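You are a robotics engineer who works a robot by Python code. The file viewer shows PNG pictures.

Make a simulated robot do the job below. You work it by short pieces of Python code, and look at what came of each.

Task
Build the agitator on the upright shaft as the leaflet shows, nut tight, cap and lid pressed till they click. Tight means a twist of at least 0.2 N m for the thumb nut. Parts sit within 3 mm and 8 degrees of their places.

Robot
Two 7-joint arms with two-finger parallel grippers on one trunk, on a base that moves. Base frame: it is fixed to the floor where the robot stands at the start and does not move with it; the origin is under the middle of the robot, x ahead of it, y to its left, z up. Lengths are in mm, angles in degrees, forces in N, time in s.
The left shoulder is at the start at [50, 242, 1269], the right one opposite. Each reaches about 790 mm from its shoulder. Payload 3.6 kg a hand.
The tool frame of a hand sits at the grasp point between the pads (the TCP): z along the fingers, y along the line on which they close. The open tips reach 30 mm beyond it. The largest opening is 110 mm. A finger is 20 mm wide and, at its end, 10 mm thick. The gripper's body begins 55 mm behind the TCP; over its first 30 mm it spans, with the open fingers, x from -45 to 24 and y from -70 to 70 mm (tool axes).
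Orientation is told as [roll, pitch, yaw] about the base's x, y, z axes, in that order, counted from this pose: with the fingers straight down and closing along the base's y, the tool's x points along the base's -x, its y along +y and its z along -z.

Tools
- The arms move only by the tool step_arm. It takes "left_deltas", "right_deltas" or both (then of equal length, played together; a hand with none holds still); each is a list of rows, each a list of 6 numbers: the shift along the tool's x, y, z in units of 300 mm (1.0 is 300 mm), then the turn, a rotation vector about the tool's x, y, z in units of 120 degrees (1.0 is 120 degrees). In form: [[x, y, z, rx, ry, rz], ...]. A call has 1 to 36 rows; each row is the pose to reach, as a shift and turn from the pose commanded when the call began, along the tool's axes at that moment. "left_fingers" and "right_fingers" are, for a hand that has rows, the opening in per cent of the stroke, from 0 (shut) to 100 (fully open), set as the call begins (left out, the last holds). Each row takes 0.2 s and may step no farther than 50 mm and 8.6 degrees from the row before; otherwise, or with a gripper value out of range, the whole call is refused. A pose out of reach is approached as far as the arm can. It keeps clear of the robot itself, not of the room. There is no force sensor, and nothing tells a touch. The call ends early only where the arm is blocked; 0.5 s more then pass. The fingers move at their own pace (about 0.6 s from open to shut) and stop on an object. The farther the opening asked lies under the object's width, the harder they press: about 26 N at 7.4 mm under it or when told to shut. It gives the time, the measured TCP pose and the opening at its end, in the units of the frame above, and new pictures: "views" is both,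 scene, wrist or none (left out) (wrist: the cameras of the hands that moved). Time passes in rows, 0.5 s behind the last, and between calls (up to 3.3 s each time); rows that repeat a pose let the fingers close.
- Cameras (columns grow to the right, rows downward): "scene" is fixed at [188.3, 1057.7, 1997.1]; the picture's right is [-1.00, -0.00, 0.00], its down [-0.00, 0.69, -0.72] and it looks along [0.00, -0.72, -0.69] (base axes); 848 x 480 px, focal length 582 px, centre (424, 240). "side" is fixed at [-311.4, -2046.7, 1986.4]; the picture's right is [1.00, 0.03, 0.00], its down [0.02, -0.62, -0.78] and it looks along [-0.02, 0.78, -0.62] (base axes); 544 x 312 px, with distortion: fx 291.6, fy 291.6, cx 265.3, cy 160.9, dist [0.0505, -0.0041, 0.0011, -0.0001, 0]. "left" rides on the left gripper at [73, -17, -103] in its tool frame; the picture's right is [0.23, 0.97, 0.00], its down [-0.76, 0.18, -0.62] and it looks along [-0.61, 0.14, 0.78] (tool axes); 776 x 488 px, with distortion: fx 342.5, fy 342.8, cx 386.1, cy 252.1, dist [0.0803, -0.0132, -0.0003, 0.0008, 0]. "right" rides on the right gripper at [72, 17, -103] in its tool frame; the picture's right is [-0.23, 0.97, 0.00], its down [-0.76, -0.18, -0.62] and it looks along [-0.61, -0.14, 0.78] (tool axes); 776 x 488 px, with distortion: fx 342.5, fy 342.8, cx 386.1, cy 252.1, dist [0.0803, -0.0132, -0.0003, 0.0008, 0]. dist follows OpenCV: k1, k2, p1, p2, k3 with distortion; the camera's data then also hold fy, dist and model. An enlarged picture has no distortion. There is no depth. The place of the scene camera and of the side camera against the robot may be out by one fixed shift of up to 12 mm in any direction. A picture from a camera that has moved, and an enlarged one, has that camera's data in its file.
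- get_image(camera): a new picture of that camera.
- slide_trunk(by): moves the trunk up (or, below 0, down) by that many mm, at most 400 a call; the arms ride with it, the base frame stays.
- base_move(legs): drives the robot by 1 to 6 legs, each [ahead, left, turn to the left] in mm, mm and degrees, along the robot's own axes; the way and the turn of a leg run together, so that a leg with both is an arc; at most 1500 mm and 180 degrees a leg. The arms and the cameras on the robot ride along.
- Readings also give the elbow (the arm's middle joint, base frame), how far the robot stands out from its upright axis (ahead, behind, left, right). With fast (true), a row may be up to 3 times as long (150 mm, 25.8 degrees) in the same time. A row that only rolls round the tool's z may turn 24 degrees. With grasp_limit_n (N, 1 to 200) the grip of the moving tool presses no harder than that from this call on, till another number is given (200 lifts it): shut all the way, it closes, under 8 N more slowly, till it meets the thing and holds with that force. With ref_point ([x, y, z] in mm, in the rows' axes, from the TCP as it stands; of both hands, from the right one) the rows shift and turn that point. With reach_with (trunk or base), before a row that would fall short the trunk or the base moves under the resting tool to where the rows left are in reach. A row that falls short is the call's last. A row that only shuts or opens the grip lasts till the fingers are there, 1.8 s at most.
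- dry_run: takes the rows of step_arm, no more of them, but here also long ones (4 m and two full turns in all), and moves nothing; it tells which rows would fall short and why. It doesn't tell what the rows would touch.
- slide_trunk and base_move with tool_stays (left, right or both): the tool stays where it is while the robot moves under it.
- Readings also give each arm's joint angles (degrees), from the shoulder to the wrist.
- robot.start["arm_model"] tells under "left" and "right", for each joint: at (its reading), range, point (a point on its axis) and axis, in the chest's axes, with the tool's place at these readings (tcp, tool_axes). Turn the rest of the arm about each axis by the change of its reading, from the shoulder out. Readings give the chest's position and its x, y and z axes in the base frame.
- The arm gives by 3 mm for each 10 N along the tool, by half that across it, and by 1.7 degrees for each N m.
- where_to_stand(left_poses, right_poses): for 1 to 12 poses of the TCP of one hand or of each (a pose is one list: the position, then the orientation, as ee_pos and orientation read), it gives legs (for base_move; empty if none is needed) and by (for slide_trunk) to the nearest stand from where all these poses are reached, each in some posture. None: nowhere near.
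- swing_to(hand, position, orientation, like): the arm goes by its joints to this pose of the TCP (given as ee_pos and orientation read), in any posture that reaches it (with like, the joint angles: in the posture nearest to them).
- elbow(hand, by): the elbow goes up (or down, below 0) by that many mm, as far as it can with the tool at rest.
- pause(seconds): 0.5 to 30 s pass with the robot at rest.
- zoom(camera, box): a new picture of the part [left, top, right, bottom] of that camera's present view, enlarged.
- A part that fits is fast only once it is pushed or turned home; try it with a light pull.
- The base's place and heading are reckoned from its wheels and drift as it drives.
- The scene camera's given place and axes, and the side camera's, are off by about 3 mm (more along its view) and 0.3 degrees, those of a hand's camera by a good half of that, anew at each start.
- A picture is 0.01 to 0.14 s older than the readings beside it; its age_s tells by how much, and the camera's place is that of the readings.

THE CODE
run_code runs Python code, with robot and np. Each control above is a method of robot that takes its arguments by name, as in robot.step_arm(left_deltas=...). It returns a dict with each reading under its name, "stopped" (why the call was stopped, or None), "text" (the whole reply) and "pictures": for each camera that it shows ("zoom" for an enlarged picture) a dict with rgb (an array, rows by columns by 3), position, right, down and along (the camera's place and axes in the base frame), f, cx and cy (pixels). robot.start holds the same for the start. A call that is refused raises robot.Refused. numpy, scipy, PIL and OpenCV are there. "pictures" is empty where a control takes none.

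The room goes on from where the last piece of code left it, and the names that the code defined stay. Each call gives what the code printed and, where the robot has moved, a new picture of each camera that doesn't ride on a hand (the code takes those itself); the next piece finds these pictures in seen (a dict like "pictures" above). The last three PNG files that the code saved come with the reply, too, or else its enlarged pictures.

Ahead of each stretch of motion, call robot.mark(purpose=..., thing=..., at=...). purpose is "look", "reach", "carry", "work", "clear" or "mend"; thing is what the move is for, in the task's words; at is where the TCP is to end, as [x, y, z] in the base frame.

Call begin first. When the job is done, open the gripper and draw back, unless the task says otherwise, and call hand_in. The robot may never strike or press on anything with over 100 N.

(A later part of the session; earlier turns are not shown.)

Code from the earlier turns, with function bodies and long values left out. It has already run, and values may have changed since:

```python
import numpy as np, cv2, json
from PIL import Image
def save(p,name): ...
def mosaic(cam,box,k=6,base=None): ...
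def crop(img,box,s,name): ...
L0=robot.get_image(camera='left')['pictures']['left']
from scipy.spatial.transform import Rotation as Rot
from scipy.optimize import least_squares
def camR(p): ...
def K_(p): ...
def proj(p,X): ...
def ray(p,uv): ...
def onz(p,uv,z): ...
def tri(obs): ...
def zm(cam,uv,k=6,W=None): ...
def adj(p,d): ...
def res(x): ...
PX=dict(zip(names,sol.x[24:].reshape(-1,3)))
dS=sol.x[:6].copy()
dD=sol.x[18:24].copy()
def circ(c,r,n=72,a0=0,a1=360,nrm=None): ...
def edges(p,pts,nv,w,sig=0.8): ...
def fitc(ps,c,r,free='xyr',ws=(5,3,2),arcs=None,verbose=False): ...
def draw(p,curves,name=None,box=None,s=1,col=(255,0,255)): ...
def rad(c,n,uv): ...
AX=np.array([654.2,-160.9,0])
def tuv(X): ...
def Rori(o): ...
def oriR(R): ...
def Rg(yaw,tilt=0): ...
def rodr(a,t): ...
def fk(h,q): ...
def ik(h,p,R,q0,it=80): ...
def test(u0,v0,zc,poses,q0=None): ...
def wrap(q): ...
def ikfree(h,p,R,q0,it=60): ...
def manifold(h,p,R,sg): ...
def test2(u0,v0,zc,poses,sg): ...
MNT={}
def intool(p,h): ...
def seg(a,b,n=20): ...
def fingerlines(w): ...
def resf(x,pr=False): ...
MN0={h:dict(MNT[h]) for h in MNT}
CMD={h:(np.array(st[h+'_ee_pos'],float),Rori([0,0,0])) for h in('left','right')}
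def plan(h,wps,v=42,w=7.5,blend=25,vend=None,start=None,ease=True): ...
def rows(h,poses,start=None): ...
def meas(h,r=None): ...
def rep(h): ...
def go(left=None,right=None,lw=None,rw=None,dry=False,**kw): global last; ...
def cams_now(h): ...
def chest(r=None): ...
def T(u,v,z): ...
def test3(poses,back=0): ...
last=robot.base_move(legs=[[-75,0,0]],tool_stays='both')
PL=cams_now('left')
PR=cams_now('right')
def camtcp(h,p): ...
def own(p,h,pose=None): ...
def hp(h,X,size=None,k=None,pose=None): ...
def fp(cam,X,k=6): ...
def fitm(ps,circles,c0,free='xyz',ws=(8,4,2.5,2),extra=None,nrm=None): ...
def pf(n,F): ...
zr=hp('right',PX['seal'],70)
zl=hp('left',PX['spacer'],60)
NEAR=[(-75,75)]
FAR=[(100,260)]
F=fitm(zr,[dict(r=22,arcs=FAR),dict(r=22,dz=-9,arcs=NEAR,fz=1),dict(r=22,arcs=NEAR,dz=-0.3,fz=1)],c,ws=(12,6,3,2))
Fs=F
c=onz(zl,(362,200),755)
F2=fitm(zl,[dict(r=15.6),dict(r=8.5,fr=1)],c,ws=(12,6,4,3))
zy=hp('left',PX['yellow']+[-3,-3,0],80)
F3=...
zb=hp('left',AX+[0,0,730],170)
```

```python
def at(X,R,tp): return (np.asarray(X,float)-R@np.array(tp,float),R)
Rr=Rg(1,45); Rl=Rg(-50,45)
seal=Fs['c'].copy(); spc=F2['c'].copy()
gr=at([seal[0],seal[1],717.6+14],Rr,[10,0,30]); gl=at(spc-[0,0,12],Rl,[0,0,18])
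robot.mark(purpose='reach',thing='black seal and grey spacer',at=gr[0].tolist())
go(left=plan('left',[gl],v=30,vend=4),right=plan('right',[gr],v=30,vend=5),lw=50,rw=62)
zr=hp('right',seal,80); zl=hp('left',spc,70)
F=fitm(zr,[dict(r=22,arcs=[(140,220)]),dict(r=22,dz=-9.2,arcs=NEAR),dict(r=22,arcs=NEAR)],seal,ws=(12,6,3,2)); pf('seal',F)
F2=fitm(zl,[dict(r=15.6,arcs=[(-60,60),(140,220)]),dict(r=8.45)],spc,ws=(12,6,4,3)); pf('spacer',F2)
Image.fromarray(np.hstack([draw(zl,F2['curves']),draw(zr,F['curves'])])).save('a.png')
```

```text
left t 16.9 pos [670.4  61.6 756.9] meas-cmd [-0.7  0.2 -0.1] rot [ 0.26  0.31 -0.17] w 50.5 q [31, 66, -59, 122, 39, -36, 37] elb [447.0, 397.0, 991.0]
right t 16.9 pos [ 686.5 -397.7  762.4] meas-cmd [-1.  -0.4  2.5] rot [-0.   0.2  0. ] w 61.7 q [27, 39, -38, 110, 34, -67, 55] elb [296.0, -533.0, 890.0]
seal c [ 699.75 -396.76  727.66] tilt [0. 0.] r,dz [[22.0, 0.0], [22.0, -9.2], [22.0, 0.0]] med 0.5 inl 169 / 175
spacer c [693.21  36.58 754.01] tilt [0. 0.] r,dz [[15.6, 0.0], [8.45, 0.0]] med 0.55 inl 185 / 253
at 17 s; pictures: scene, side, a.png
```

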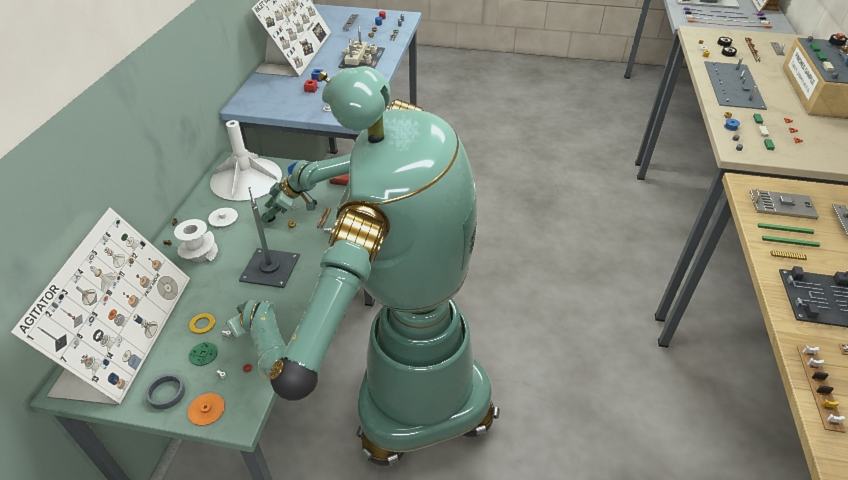

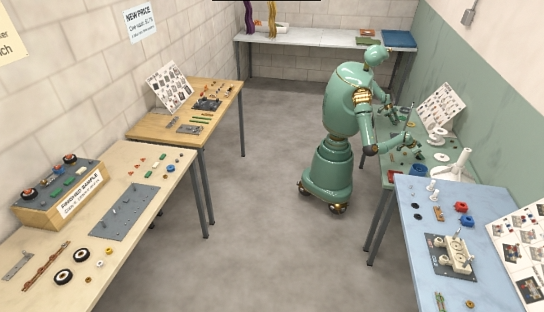

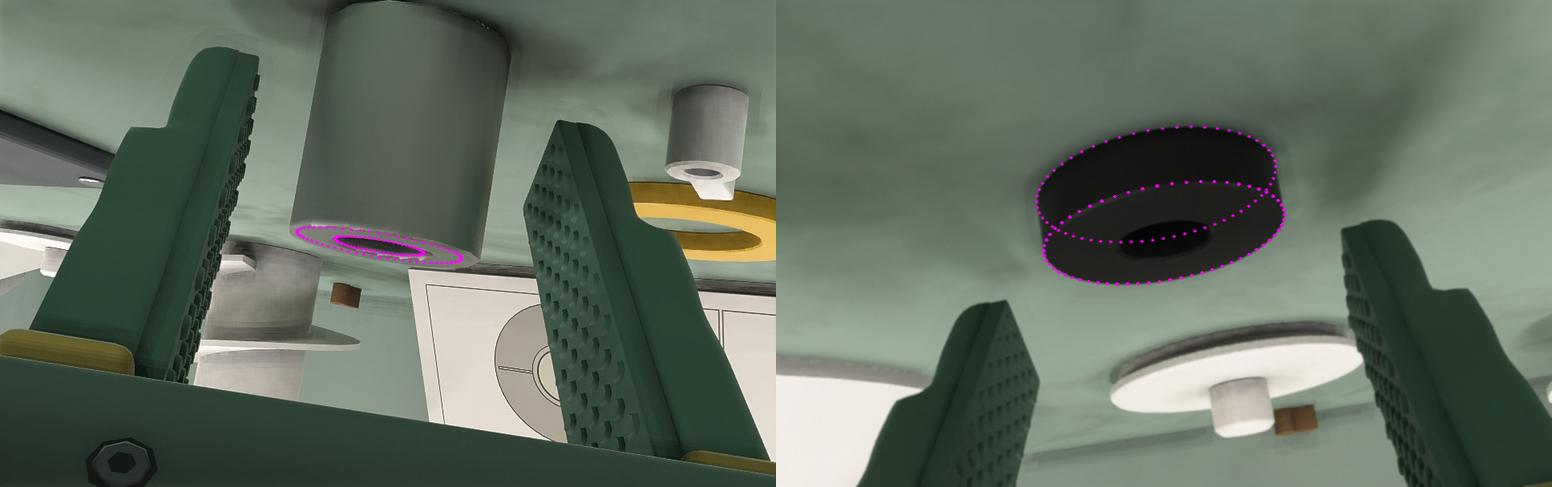

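```python
def fitm(ps,circles,c0,free='xyz',ws=(8,4,2.5,2),nrm=None,tilt=(0,0)):
    """elements: circle dict(r,dz,arcs,fr,fz) or side dict(r,side=(z0,z1),fr,only)"""
    if isinstance(ps,dict): ps=[ps]
    N=np.eye(3) if nrm is None else nrm
    x=np.r_[c0,tilt,[v for C in circles for v in(C['r'],C.get('dz',0))]].astype(float)
    idx=['xyzab'.index(k) for k in free]+[5+2*i for i,C in enumerate(circles) if C.get('fr')]+[6+2*i for i,C in enumerate(circles) if C.get('fz')]
    def MM(x): return Rot.from_rotvec(np.radians([x[3],x[4],0])).as_matrix()@N
    def pts(x,i,u,h): return x[:3]+(x[5+2*i]*u+np.outer(h+x[6+2*i],[0,0,1]))@MM(x).T
    for w in ws:
        E=[]
        for j,p in enumerate(ps):
            d=MM(x).T@(p['position']-x[:3]); az=np.degrees(np.arctan2(d[1],d[0]))
            for i,C in enumerate(circles):
                if 'pics' in C and j not in C['pics']: continue
                if 'side' in C:
                    t=np.degrees(np.arccos(min(x[5+2*i]/np.hypot(d[0],d[1]),1))); hh=np.linspace(*C['side'],40); sg=C.get('only',(1,-1))
                    an=np.concatenate([np.full(40,az+s*t) for s in sg]); h=np.tile(hh,len(sg)); u=np.c_[np.cos(np.radians(an)),np.sin(np.radians(an)),0*an]
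                    q=proj(p,pts(x,i,u,h)); tg=proj(p,pts(x,i,u,h+0.01))-q
                else:
                    an=np.concatenate([np.arange(a,b,2.) for a,b in C.get('arcs',[(0,360)])])+(0 if C.get('abs') else az); u=np.c_[np.cos(np.radians(an)),np.sin(np.radians(an)),0*an]; h=0*an
                    q=proj(p,pts(x,i,u,h)); tg=proj(p,pts(x,i,u+0.001*np.c_[-u[:,1],u[:,0],0*an],h))-q
                nv=np.c_[tg[:,1],-tg[:,0]]; nv/=np.linalg.norm(nv,axis=1)[:,None]
                e,ok,s=edges(p,q,nv,w,1.0); E.append((p,i,u[ok],h[ok],e[ok],nv[ok],j))
        def f(v):
            y=x.copy(); y[idx]=v
            return np.concatenate([((proj(p,pts(y,i,u,h))-e)*nv).sum(1) for p,i,u,h,e,nv,j in E if len(u)])
        s=least_squares(f,x[idx],loss='cauchy',f_scale=0.7); x[idx]=s.x
    cur=[[pts(x,i,u[::2],h[::2]) for p,i,u,h,e,nv,jj in E if jj==j and len(u)] for j in range(len(ps))]
    return dict(c=x[:3],tilt=x[3:5],rz=x[5:].reshape(-1,2),med=round(float(np.median(np.abs(s.fun))),2),n=len(s.fun),inl=int((np.abs(s.fun)<1).sum()),curves=cur[0],cur=cur,M=MM(x))
def show(*ims,name='a.png',cols=2):
    ims=list(ims); H=max(i.shape[0] for i in ims); W=max(i.shape[1] for i in ims)
    ims=[np.pad(i,((0,H-i.shape[0]),(0,W-i.shape[1]),(0,0))) for i in ims]
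    cols=min(cols,len(ims))
    while len(ims)%cols: ims.append(np.zeros_like(ims[0]))
    Image.fromarray(np.vstack([np.hstack(ims[k:k+cols]) for k in range(0,len(ims),cols)])).save(name)
SEAL=[dict(r=22,arcs=FAR),dict(r=22,dz=-9.2,arcs=NEAR,fz=1),dict(r=22,arcs=NEAR),dict(r=22,side=(-8,-1))]
zr=hp('right',seal,50)
F=fitm(zr,SEAL,F['c'],ws=(6,3,2)); pf('seal',F)
SPC=[dict(r=15.6,side=(-34,-2)),dict(r=15.6,arcs=[(-60,60)]),dict(r=15.6,dz=-36,arcs=[(-60,60)],fz=1)]
F2=fitm(zl,SPC,spc,ws=(8,6,4,3)); pf('spacer',F2); print(spc)
show(draw(zl,F2['curves']),draw(zr,F['curves']))
```

```text
seal c [ 699.88 -396.76  727.58] tilt [0. 0.] r,dz [[22.0, 0.0], [22.0, -9.17], [22.0, 0.0], [22.0, 0.0]] med 0.37 inl 236 / 268
spacer c [677.94  52.31 756.96] tilt [0. 0.] r,dz [[15.6, 0.0], [15.6, 0.0], [15.6, -35.31]] med 0.26 inl 143 / 162
[679.3   51.67 756.28]
at 17 s; pictures: a.png
```

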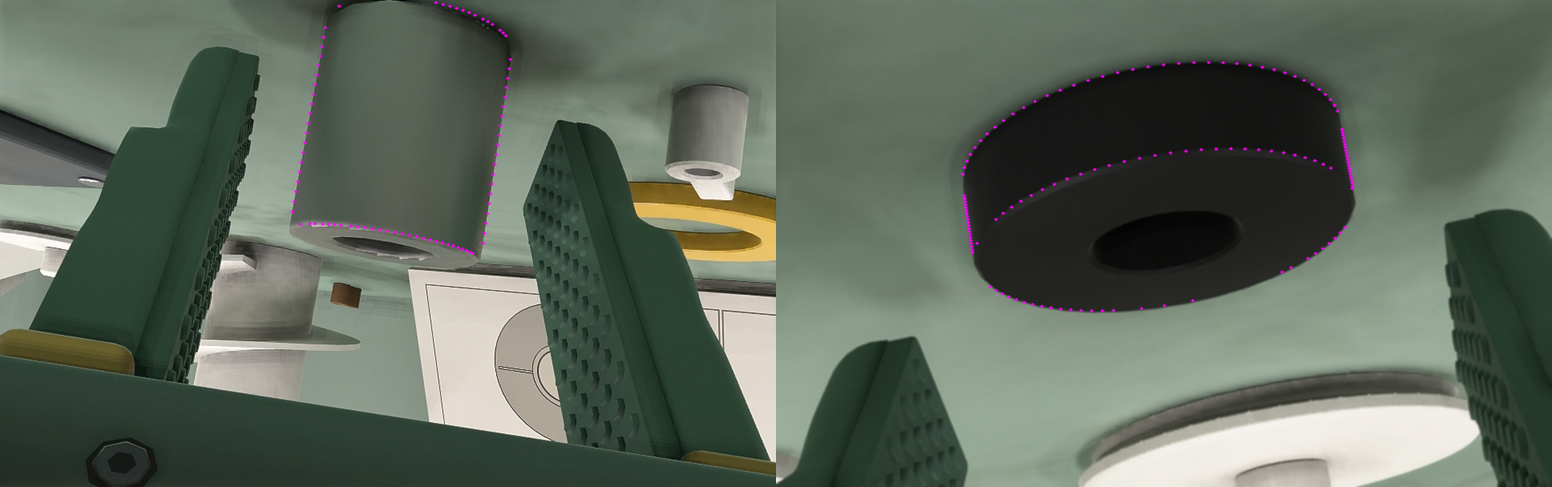

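```python
gr=at([700.4,-396.8,718.4+0.8],Rr,[10,0,30])
robot.mark(purpose='reach',thing='black seal and grey spacer',at=gr[0].tolist())
go(right=plan('right',[gr],v=10,vend=3))
go(left=[CMD['left']],right=[CMD['right']],lw=0,rw=0)
zr=hp('right',[700.4,-396.8,725],55); zl=hp('left',spc-[0,0,15],55)
SEAL=[dict(r=22,arcs=[(150,210)]),dict(r=22,dz=-9.2,arcs=[(-60,60)]),dict(r=22,arcs=[(-60,60)]),dict(r=8.5)]
F=fitm(zr,SEAL,[700.4,-396.8,727.6],ws=(8,6,3,2)); pf('seal',F)
show(zl['rgb'],draw(zr,F['curves']))
```

```text
right t 17.9 pos [ 685.7 -398.2  748.3] meas-cmd [-0.6 -1.2  0.8] rot [-0.   0.2  0. ] w 61.7 q [26, 39, -39, 108, 32, -65, 54] elb [295.0, -531.0, 887.0]
left t 19.1 pos [669.3  60.7 757. ] meas-cmd [-1.8 -0.7 -0. ] rot [ 0.24  0.02 -0.16] w 30.0 q [30, 66, -58, 122, 38, -36, 37] elb [449.0, 400.0, 992.0]
right t 19.1 pos [ 685.6 -398.3  748.5] meas-cmd [-0.7 -1.3  1. ] rot [-0.   0.2  0. ] w 42.6 q [26, 39, -39, 108, 32, -65, 54] elb [295.0, -531.0, 887.0]
seal c [ 699.67 -396.87  727.97] tilt [0. 0.] r,dz [[22.0, 0.0], [22.0, -9.2], [22.0, 0.0], [8.5, 0.0]] med 0.29 inl 208 / 223
at 19 s; pictures: scene, side, a.png
```

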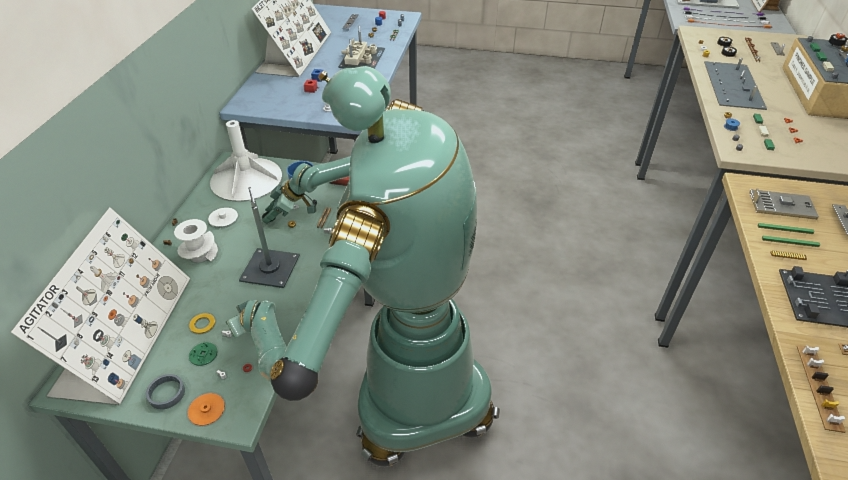

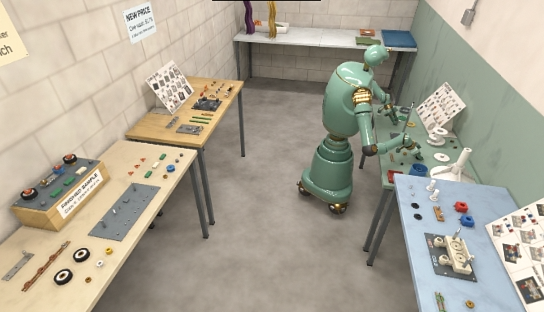

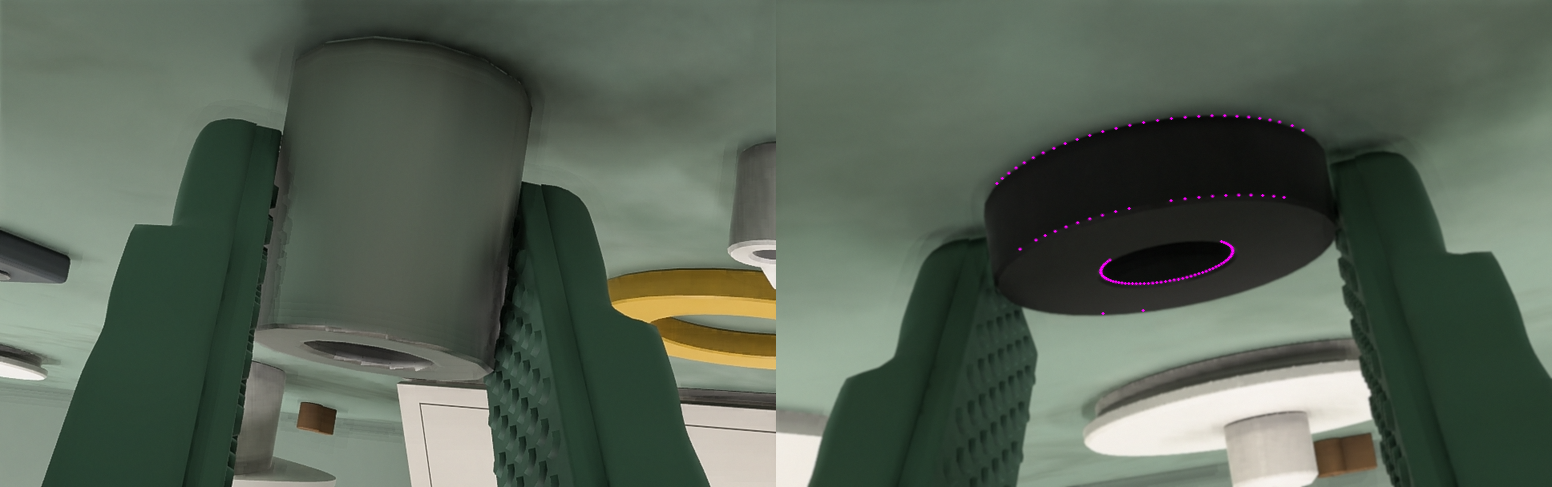

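```python
def intcp(h,X): p,R=CMD[h]; return R.T@(np.asarray(X)-p)
held={'right':intcp('right',F['c']),'left':intcp('left',[678.3,52.2,756.7])}; print(held)
SH={'right':np.array([651.7,-166,1028.5]),'left':np.array([652.5,-165.3,1030.5])}
Rr2=Rg(25,45); Rl2=Rg(-50,45)
a=CMD['right']; top=at(SH['right']+[0,0,9.2+5],Rr2,held['right'])
w1=(a[0]+[-5,10,90],Rr); w2=(top[0]+[5,-75,18],Rr2)
pr=plan('right',[w1,w2,(top[0]+[0,0,10],Rr2),top],vend=4)
wl=at(T(-25,150,1085),Rl2,held['left']); pl=plan('left',[(CMD['left'][0]+[0,0,70],Rl),wl])
go(left=pl,right=pr,dry=True)
go(right=pr+plan('right',[(top[0]-[0,0,295],Rr2)],start=top),dry=True)
PL=cams_now('left'); ln=seg(SH['left']+[0,0,15],SH['left']-[0,0,80])
draw(own(PL,'left',wl),[ln],'a.png')
```

```text
{'right': array([ 4.31, -0.05, 23.28]), 'left': array([-8.04, -0.42,  8.48])}
15 rows left hand would fall short: row 6, 7, 8, 9, 10 (row 6: joint 4 at its end (1 is at the shoulder); short by 10.0 mm and 0.0 degrees; another posture of the arm reaches the last pose; with reach_with the robot looks for a place from which the rows are in reach)
25 rows every row is in reach
at 19 s; pictures: scene, side, a.png
```

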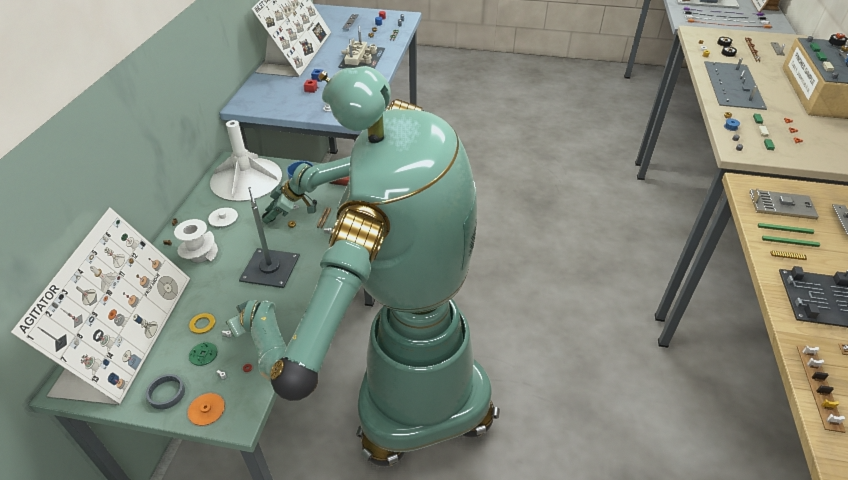

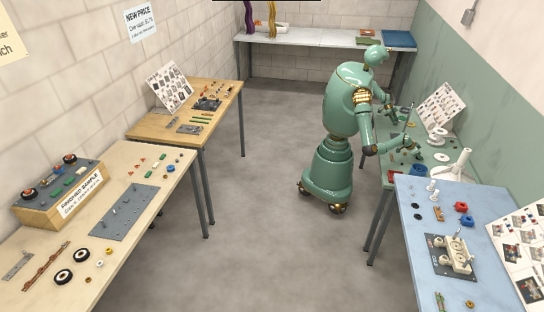

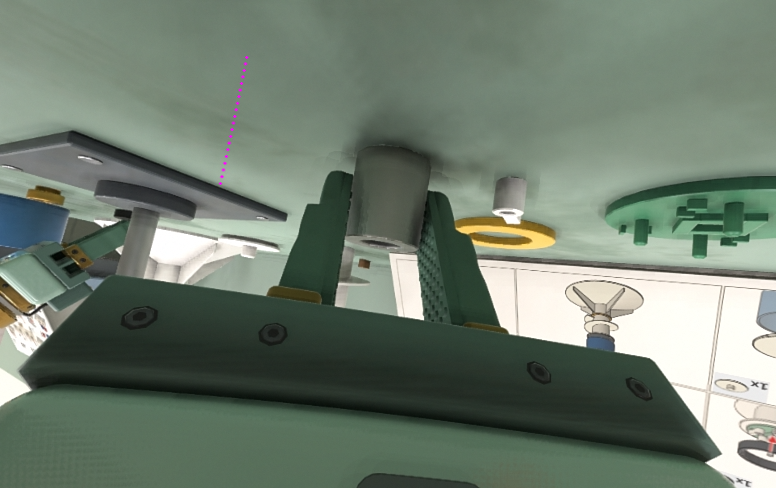

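```python
Rl2=Rg(-65,45)
wl=at(T(10,145,1065),Rl2,held['left']); pl=plan('left',[(CMD['left'][0]+[10,-3,60],Rl),at(T(15,180,920),Rg(-60,45),held['left']),wl])
d=robot.dry_run(left_deltas=rows('left',pl))['text']; print(d, proj(own(PL,'left',wl),SH['left']))
if 'every row' in d:
    robot.mark(purpose='carry',thing='black seal to the shaft (spacer brought along)',at=top[0].tolist())
    go(left=pl,right=pr)
    zr=hp('right',SH['right'],70); zl=hp('left',SH['left'],70); zs=fp('scene',PX['top']); zd=fp('side',PX['top'])
    show(zl['rgb'],zr['rgb'],zs['rgb'],zd['rgb'])
```

```text
every row is in reach [[230.41 191.88]]
left t 23.3 pos [ 683.3  -10.1 1063.9] meas-cmd [-2.7 -0.7 -1.4] rot [ 0.03 -0.06  0.17] w 30.0 q [82, 61, -51, 131, 109, -81, 37] elb [548.0, 362.0, 1088.0]
right t 23.3 pos [ 638.3 -171.5 1063.1] meas-cmd [-1.2  0.1  0.9] rot [ 0.28 -0.09  0.11] w 42.6 q [80, 19, -54, 131, 95, -127, 98] elb [510.0, -468.0, 1032.0]
at 23 s; pictures: scene, side, a.png
```

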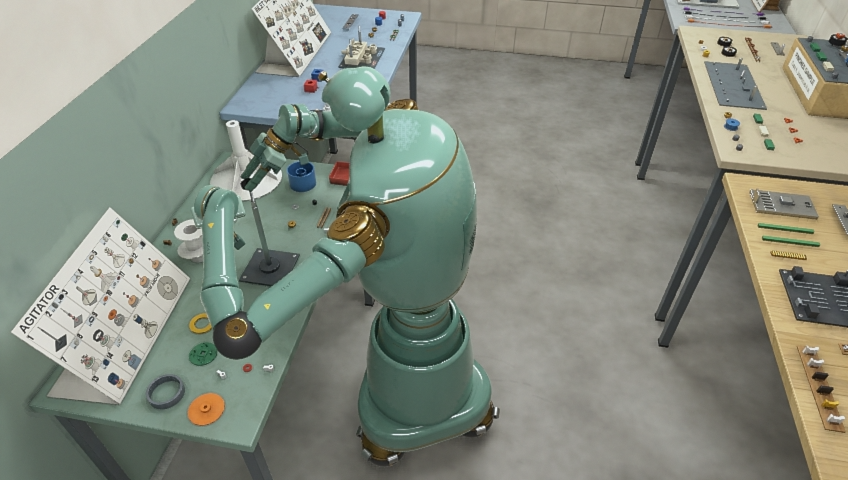

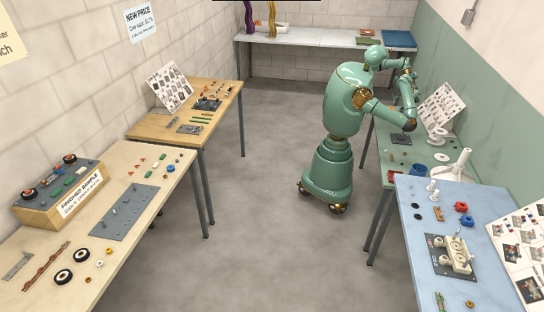

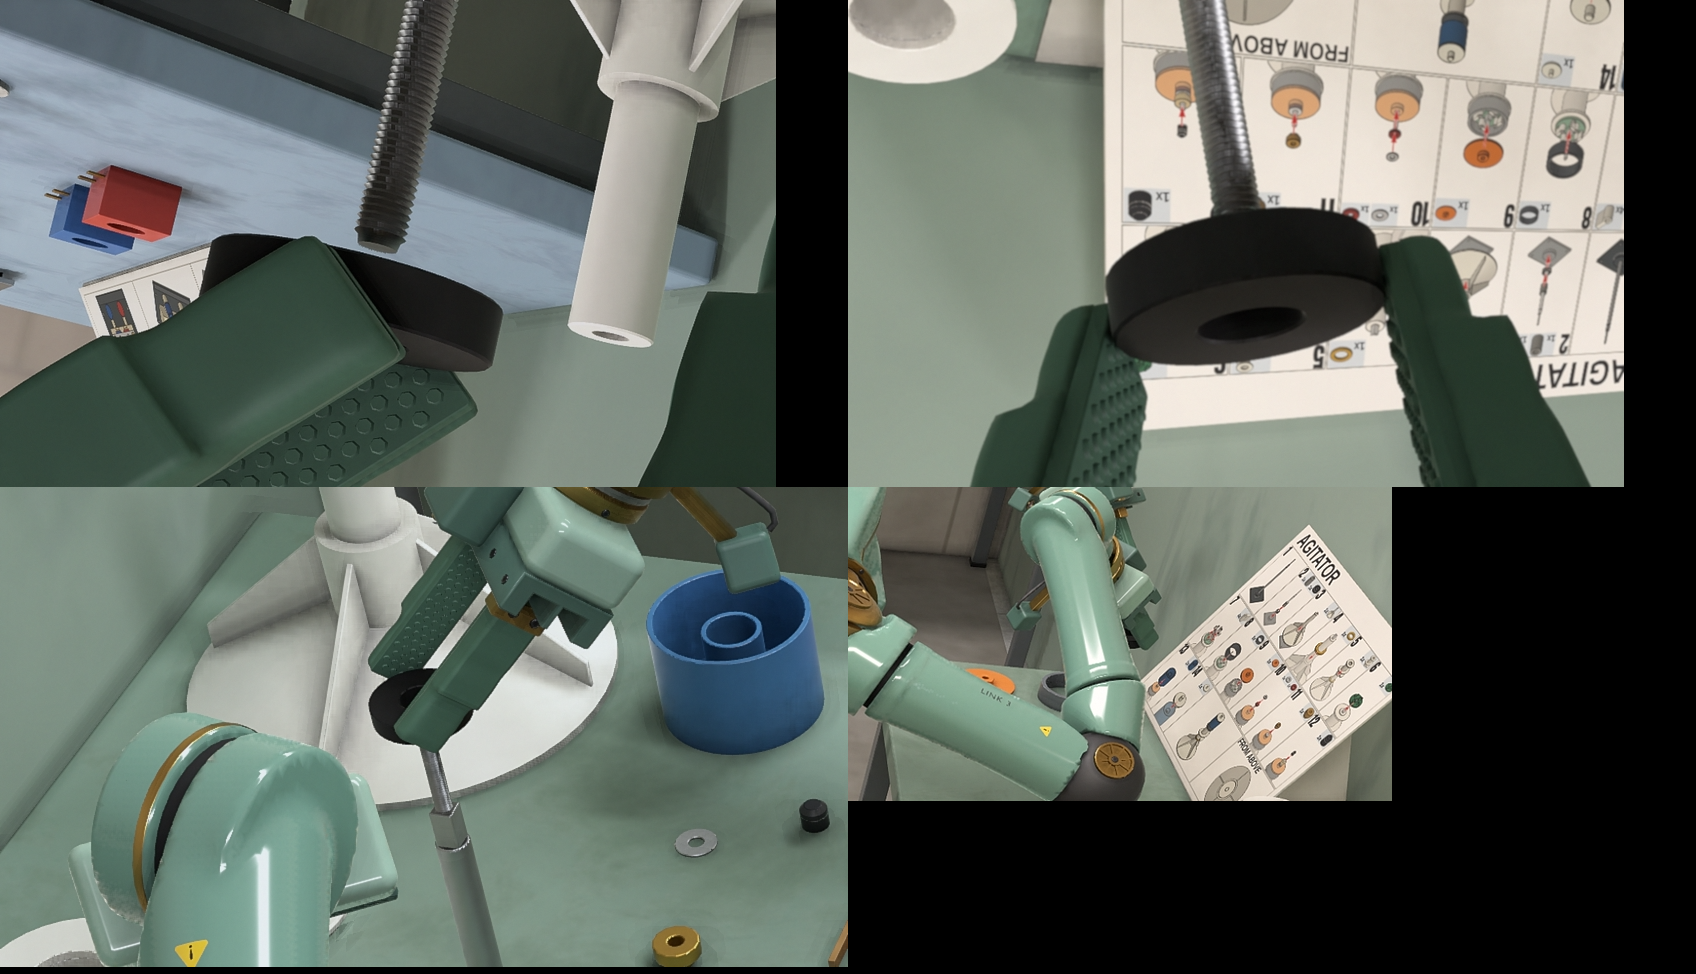

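```python
def basis(p,c):
    d=np.asarray(c)-p['position']; d[2]=0; d/=np.linalg.norm(d); l=np.array([-d[1],d[0],0]); return np.array([l,d,[0,0,1.]]).T
def rotp(p,B,c):
    q=dict(p); q['position']=B.T@(p['position']-c)
    for k in('right','down','along'): q[k]=B.T@p[k]
    return q
def fitl(p,els,c0,free='x',**kw):
    """fit with x = sideways in this view, y = away, z = up"""
    c0=np.array(c0,float); B=basis(p,c0); edges(p,np.array([[5.,5]]),np.array([[1.,0]]),2,1.0)
    F=fitm(rotp(p,B,c0),els,[0,0,0],free,**kw); F['d']=F['c'].copy(); F['c']=c0+B@F['c']; F['B']=B
    F['curves']=[C@B.T+c0 for C in F['curves']]; return F
def through(p,c,uv):
    """slide c sideways and up so that it shows at pixel uv"""
    B=basis(p,c); d=ray(p,uv); return p['position']+d*((np.asarray(c)-p['position'])@B[:,1])/(d@B[:,1])
def solve2(eqs):
    A=np.array([e[0][:2] for e in eqs]); b=np.array([e[1] for e in eqs]); return np.linalg.lstsq(A,b,rcond=None)[0]
tipL=through(zl,SH['left'],(380,243)); print(tipL)
THR=[dict(r=4,side=(-32,-4),fr=1)]
A1=fitl(zl,THR,tipL,'x',ws=(8,5,4)); pf('thread L',A1)
sc=through(zl,SH['left']+[0,0,14],(348,328))
B1=fitl(zl,[dict(r=22,dz=-9.2,arcs=[(10,80),(-80,-25)]),dict(r=22,side=(-7.5,-2))],sc,'xz',ws=(12,8,5,3)); pf('seal L',B1)
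tipR=through(zr,SH['right']-[0,0,10],(1230-848,160))+[0,0,10]
A2=fitl(zr,[dict(r=4,side=(-32,-8),fr=1)],tipR,'x',ws=(8,5,4)); pf('thread R',A2)
B2=fitl(zr,SEAL,CMD['right'][0]+CMD['right'][1]@held['right'],'xz',ws=(8,5,3)); pf('seal R',B2); print(B2['d'])
e1=(A1['B'][:,0],(A1['c']-B1['c'])@A1['B'][:,0]); e2=(A2['B'][:,0],(A2['c']-B2['c'])@A2['B'][:,0]); print(e1,e2)
dxy=solve2([e1,e2]); print('shift',dxy,'gap',B1['c'][2]-9.2-tipL[2])
zq=hp('left',SH['left']-[0,0,55],70)
show(draw(zl,A1['curves']+B1['curves']),draw(zr,A2['curves']+B2['curves']),zq['rgb'])
```

```text
[ 652.43 -165.31 1030.18]
thread L c [ 652.18 -165.34 1030.18] tilt [0. 0.] r,dz [[3.68, 0.0]] med 0.75 inl 45 / 68
seal L c [ 650.99 -165.5  1045.99] tilt [0. 0.] r,dz [[22.0, -9.2], [22.0, 0.0]] med 0.48 inl 92 / 140
thread R c [ 651.4  -165.08 1024.87] tilt [0. 0.] r,dz [[3.84, 0.0]] med 0.24 inl 73 / 77
seal R c [ 651.7  -165.99 1042.81] tilt [0. 0.] r,dz [[22.0, 0.0], [22.0, -9.2], [22.0, 0.0], [8.5, 0.0]] med 0.76 inl 155 / 248
[0.01 0.   0.11]
(array([0.99, 0.13, 0.  ]), np.float64(1.2050587532999744)) (array([-0.33,  0.95,  0.  ]), np.float64(0.9573464669819978))
shift [1.03 1.37] gap 6.606423144370183
at 23 s; pictures: a.png
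```

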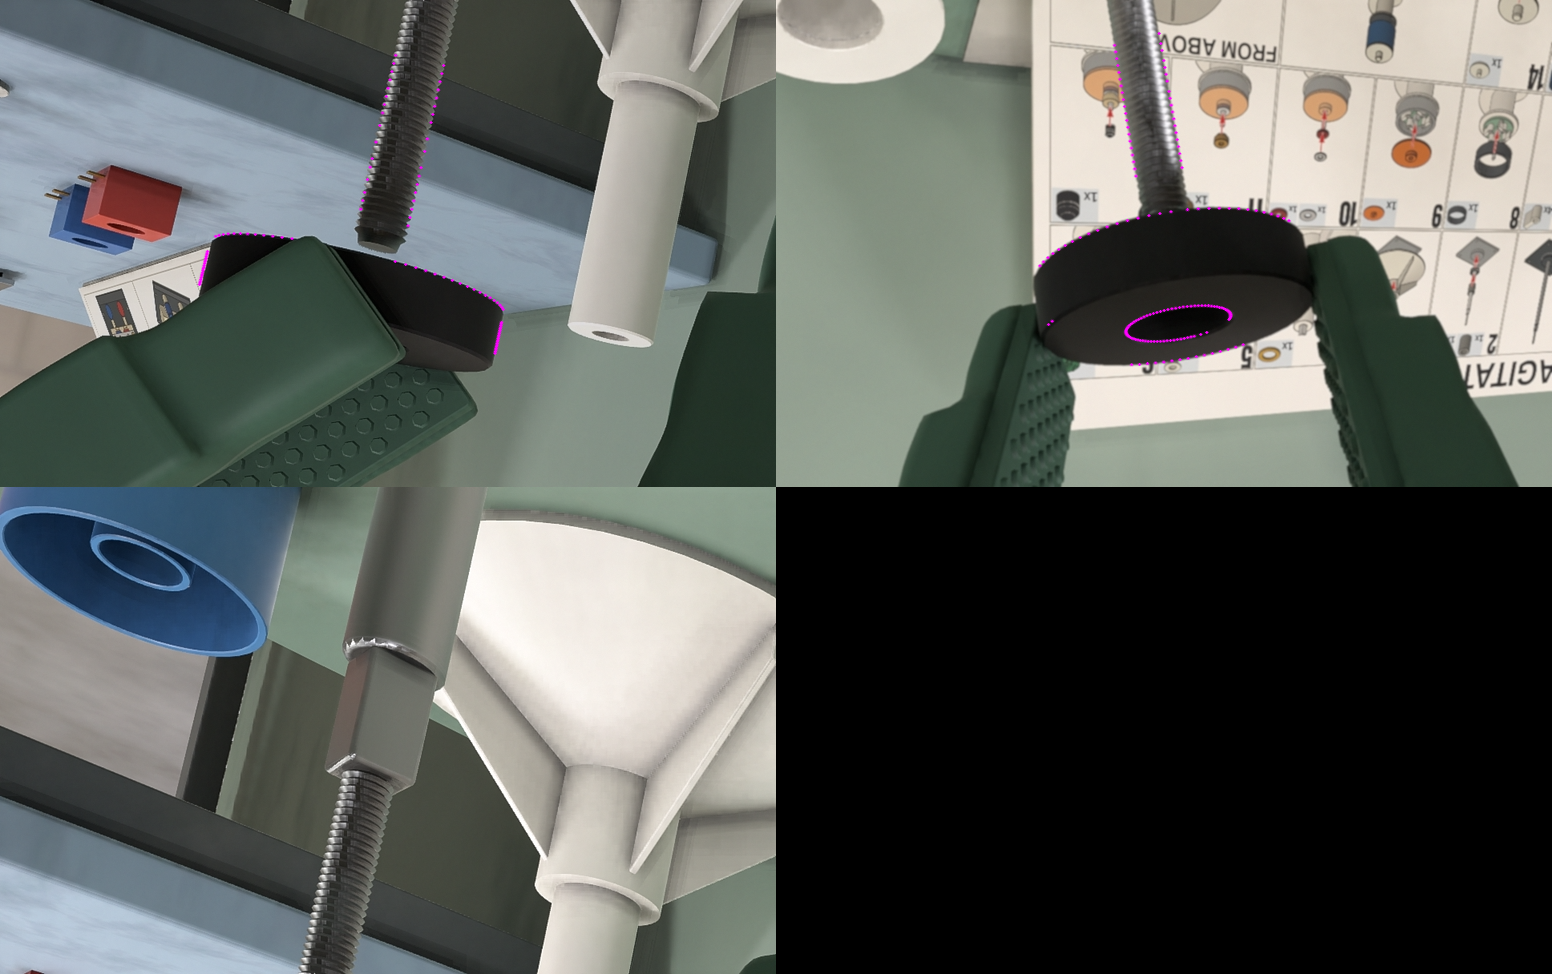

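```python
F=fitm(zr,SEAL,B2['c'],'xyzab',ws=(5,3,2)); pf('seal tilt',F)
SH['right'][:2]+=dxy
tg=(CMD['right'][0]+[*dxy,-50],Rr2)
robot.mark(purpose='carry',thing='black seal down the shaft',at=tg[0].tolist())
go(right=plan('right',[(CMD['right'][0]+[*dxy,-8],Rr2),tg],v=20,vend=5,blend=4))
def heldw(h): return CMD[h][0]+CMD[h][1]@held[h]
zl=hp('left',SH['left']-[0,0,60],75); zr=hp('right',SH['right']-[0,0,60],75)
RND=[dict(r=8,side=(-100,-72),fr=1)]
A1=fitl(zl,RND,A1['c'],'x',ws=(8,5,3)); pf('shaft L',A1)
B1=fitl(zl,[dict(r=22,dz=-9.2,arcs=[(10,80),(-80,-25)]),dict(r=22,side=(-7.5,-2))],B1['c']+[*dxy,-50],'xz',ws=(12,8,5,3)); pf('seal L',B1)
A2=fitl(zr,RND,SH['right'],'x',ws=(8,5,3)); pf('shaft R',A2)
B2=fitl(zr,SEAL[:3],heldw('right'),'xz',ws=(8,5,3)); pf('seal R',B2); print(B2['d'])
e1=(A1['B'][:,0],(A1['c']-B1['c'])@A1['B'][:,0]); e2=(A2['B'][:,0],(A2['c']-B2['c'])@A2['B'][:,0])
dxy=solve2([e1,e2]); print('shift',dxy)
show(draw(zl,A1['curves']+B1['curves']),draw(zr,A2['curves']+B2['curves']))
```

```text
seal tilt c [ 646.91 -167.19 1044.42] tilt [0.97 2.05] r,dz [[22.0, 0.0], [22.0, -9.2], [22.0, 0.0], [8.5, 0.0]] med 0.33 inl 218 / 241
right t 24.8 pos [ 639.2 -170.5 1014.8] meas-cmd [-1.4 -0.3  2.6] rot [ 0.21 -0.12  0.04] w 42.6 q [70, 19, -56, 133, 84, -124, 92] elb [489.0, -464.0, 985.0]
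shaft L c [ 652.19 -165.34 1030.18] tilt [0. 0.] r,dz [[7.91, 0.0]] med 0.46 inl 70 / 77
seal L c [ 650.95 -164.28  996.68] tilt [0. 0.] r,dz [[22.0, -9.2], [22.0, 0.0]] med 0.51 inl 86 / 116
shaft R c [ 653.07 -165.63 1028.5 ] tilt [0. 0.] r,dz [[8.36, 0.0]] med 0.24 inl 47 / 55
seal R c [ 652.77 -164.73  992.76] tilt [0. 0.] r,dz [[22.0, 0.0], [22.0, -9.2], [22.0, 0.0]] med 0.52 inl 70 / 95
[-0.11  0.    0.06]
shift [ 1.18 -0.6 ]
at 25 s; pictures: scene, side, a.png
```

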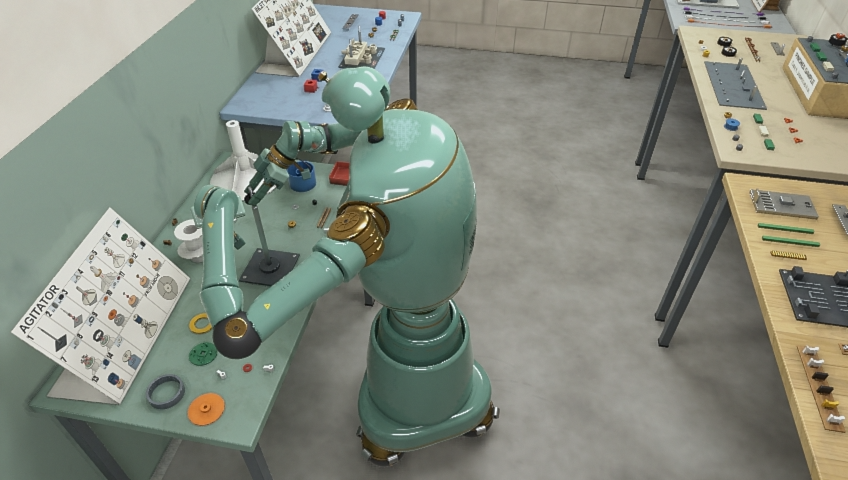

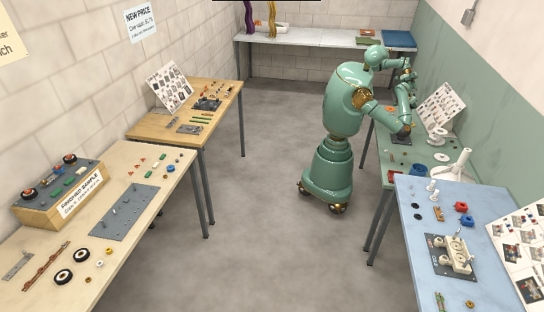

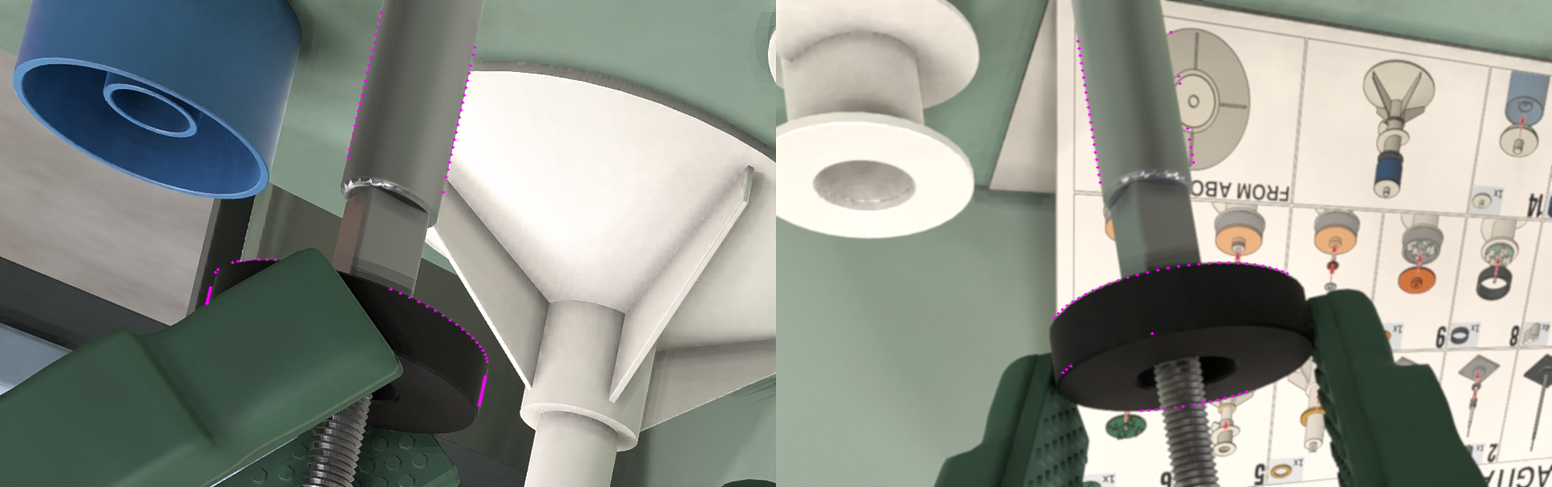

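```python
zl=hp('left',SH['left']-[0,0,55],60); zr=hp('right',SH['right']-[0,0,50],70)
A1=fitl(zl,[dict(r=7.95,side=(-90,-72))],A1['c'],'x',ws=(5,3)); pf('shaft L',A1)
B1=fitl(zl,[dict(r=22,dz=-9.2,arcs=[(20,80),(-80,-45)]),dict(r=22,side=(-7.5,-2),fr=1)],B1['c'],'xz',ws=(8,5,3)); pf('seal L',B1)
A2=fitl(zr,[dict(r=7.95,side=(-90,-70)),dict(r=3.85,side=(-32,-22))],SH['right'],'x',ws=(8,5,3)); pf('shaft R',A2)
B2=fitl(zr,SEAL[:3]+[dict(r=22,side=(-8,-2))],heldw('right'),'xz',ws=(8,5,3)); pf('seal R',B2); print(B2['d'])
e1=(A1['B'][:,0],(A1['c']-B1['c'])@A1['B'][:,0]); e2=(A2['B'][:,0],(A2['c']-B2['c'])@A2['B'][:,0])
dxy=solve2([e1,e2]); print(e1[1],e2[1],'shift',dxy)
show(draw(zl,A1['curves']+B1['curves']),draw(zr,A2['curves']+B2['curves']))
```

```text
shaft L c [ 652.18 -165.34 1030.18] tilt [0. 0.] r,dz [[7.95, 0.0]] med 0.23 inl 71 / 71
seal L c [ 651.1  -164.26  996.76] tilt [0. 0.] r,dz [[22.0, -9.2], [21.88, 0.0]] med 0.26 inl 89 / 101
shaft R c [ 653.2  -166.03 1028.5 ] tilt [0. 0.] r,dz [[7.95, 0.0], [3.85, 0.0]] med 0.39 inl 108 / 143
seal R c [ 652.75 -164.7   992.74] tilt [0. 0.] r,dz [[22.0, 0.0], [22.0, -9.2], [22.0, 0.0], [22.0, 0.0]] med 0.48 inl 112 / 145
[-0.07  0.    0.04]
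0.9257159795857267 -1.4059985621173052 shift [ 1.08 -1.12]
at 25 s; pictures: a.png
```

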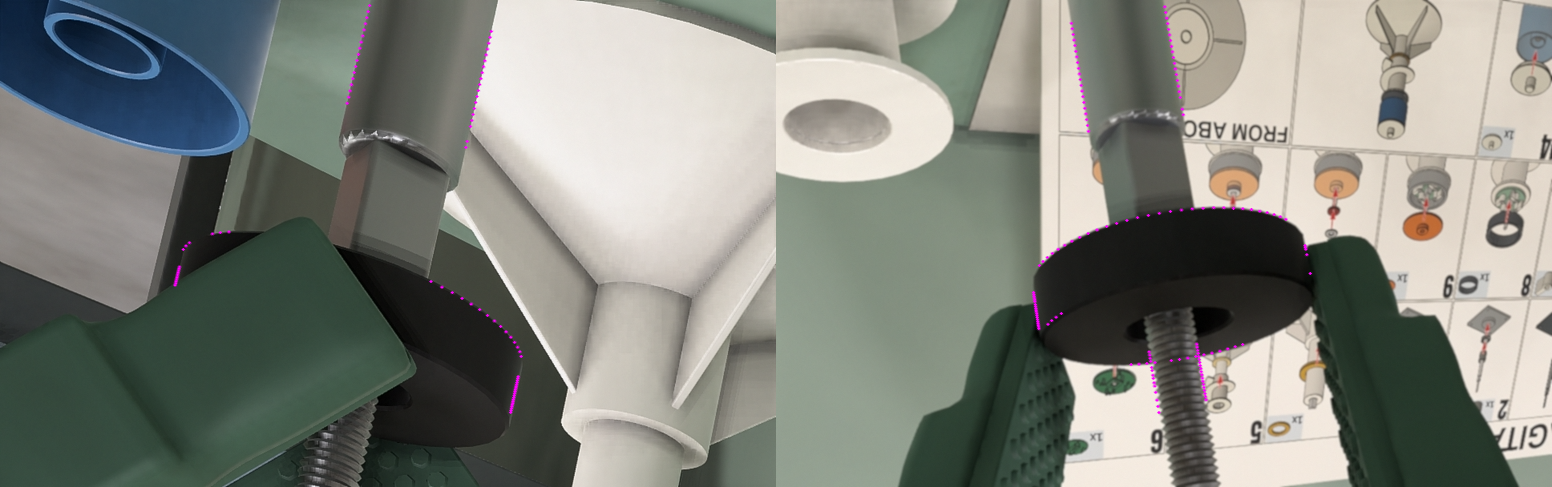

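```python
def sealcheck():
    global A1,B1,A2,B2,zl,zr
    zc=B1['c'][2]
    zl=hp('left',[*SH['left'][:2],zc-20],60); zr=hp('right',heldw('right')-[0,0,15],70)
    A1=fitl(zl,[dict(r=7.95,side=(-90,-72))],A1['c'],'x',ws=(5,3)); 
    B1=fitl(zl,[dict(r=22,dz=-9.2,arcs=[(20,80),(-80,-45)]),dict(r=22,side=(-7.5,-2),fr=1)],B1['c'],'xz',ws=(10,8,5,3)); pf('seal L',B1)
    A2=fitl(zr,[dict(r=7.95,side=(-90,-70)),dict(r=3.85,side=(-32,-22))],A2['c'],'x',ws=(8,5,3)); pf('shaft R',A2)
    B2=fitl(zr,SEAL[:3]+[dict(r=22,side=(-8,-2))],heldw('right'),'xz',ws=(8,5,3))
    e1=(A1['B'][:,0],(A1['c']-B1['c'])@A1['B'][:,0]); e2=(A2['B'][:,0],(A2['c']-B2['c'])@A2['B'][:,0])
    d=solve2([e1,e2]); print(e1[1],e2[1],'shift',d)
    show(draw(zl,A1['curves']+B1['curves']),draw(zr,A2['curves']+B2['curves'])); return d
def nudge(h,d,n=2,**kw):
    p,R=CMD[h]; return go(**{h:[(p+np.array(d,float)*(i+1)/n,R) for i in range(n)]},**kw)
mv=np.array([*dxy,-3]); nudge('right',mv); B1['c']=B1['c']+mv
dxy=sealcheck()
```

```text
right t 25.5 pos [ 639.3 -171.8 1011.7] meas-cmd [-2.3 -0.4  2.5] rot [ 0.28 -0.09  0.01] w 42.6 q [70, 20, -55, 133, 83, -124, 91] elb [486.0, -467.0, 981.0]
seal L c [ 652.38 -165.35  993.3 ] tilt [0. 0.] r,dz [[22.0, -9.2], [21.85, 0.0]] med 0.25 inl 82 / 93
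shaft R c [ 653.11 -165.74 1028.5 ] tilt [0. 0.] r,dz [[7.95, 0.0], [3.85, 0.0]] med 0.43 inl 97 / 129
-0.042054250201654014 0.2851521090823819 shift [-0.08  0.27]
at 26 s; pictures: scene, side, a.png
```

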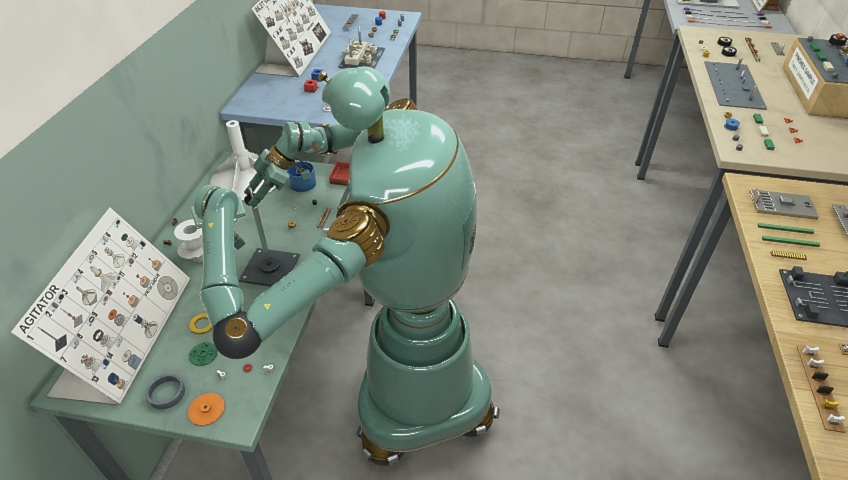

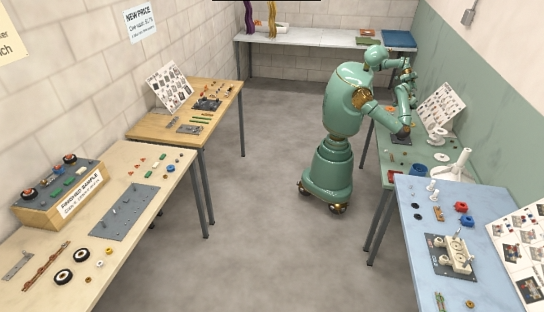

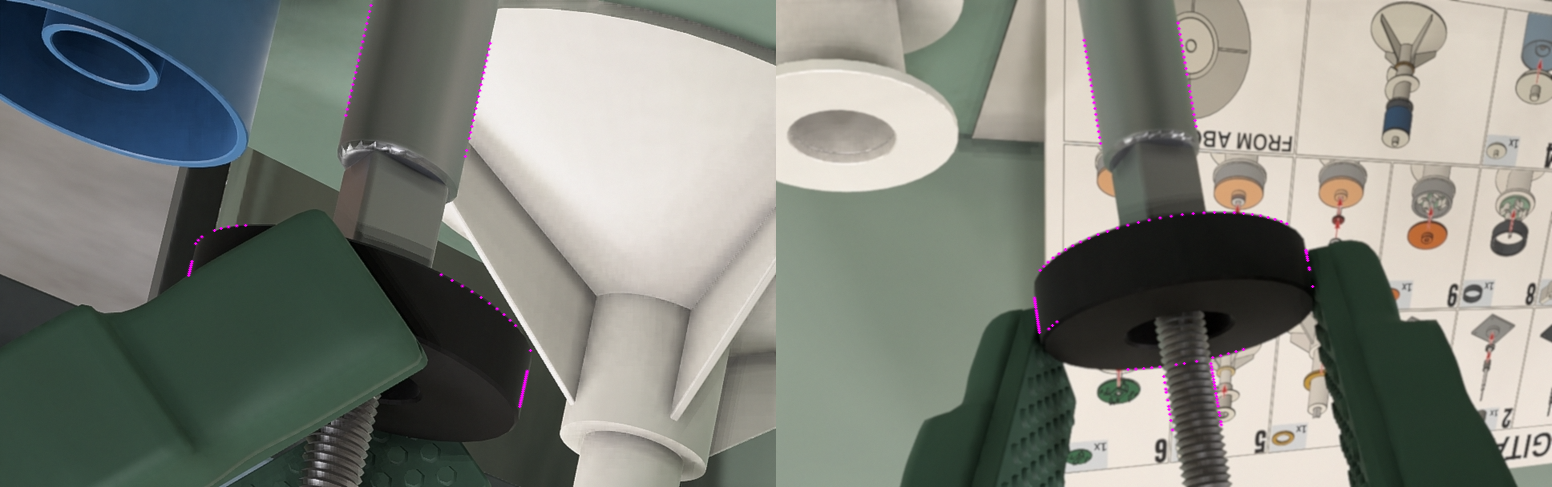

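```python
p0=CMD['right'][0]+[dxy[0],dxy[1]*0.7,0]
go(right=[(p0-[0,0,z],Rr2) for z in (2,5,9,14,19,23,28,36,46,56)])
zl=hp('left',heldw('right'),90); zr=hp('right',heldw('right')-[0,0,15],70)
B2=fitl(zr,SEAL[:3]+[dict(r=22,side=(-8,-2))],heldw('right'),'xz',ws=(8,5,3)); pf('seal',B2); print(B2['d'])
show(zl['rgb'],draw(zr,B2['curves']))
```

```text
right t 27.9 pos [ 639.9 -170.8  955.6] meas-cmd [-1.7  0.4  2.4] rot [ 0.28 -0.09  0.11] w 42.6 q [60, 21, -58, 132, 68, -115, 82] elb [456.0, -467.0, 940.0]
seal c [ 653.75 -165.6   933.78] tilt [0. 0.] r,dz [[22.0, 0.0], [22.0, -9.2], [22.0, 0.0], [22.0, 0.0]] med 0.41 inl 140 / 154
[-0.04  0.    0.08]
at 28 s; pictures: scene, side, a.png
```

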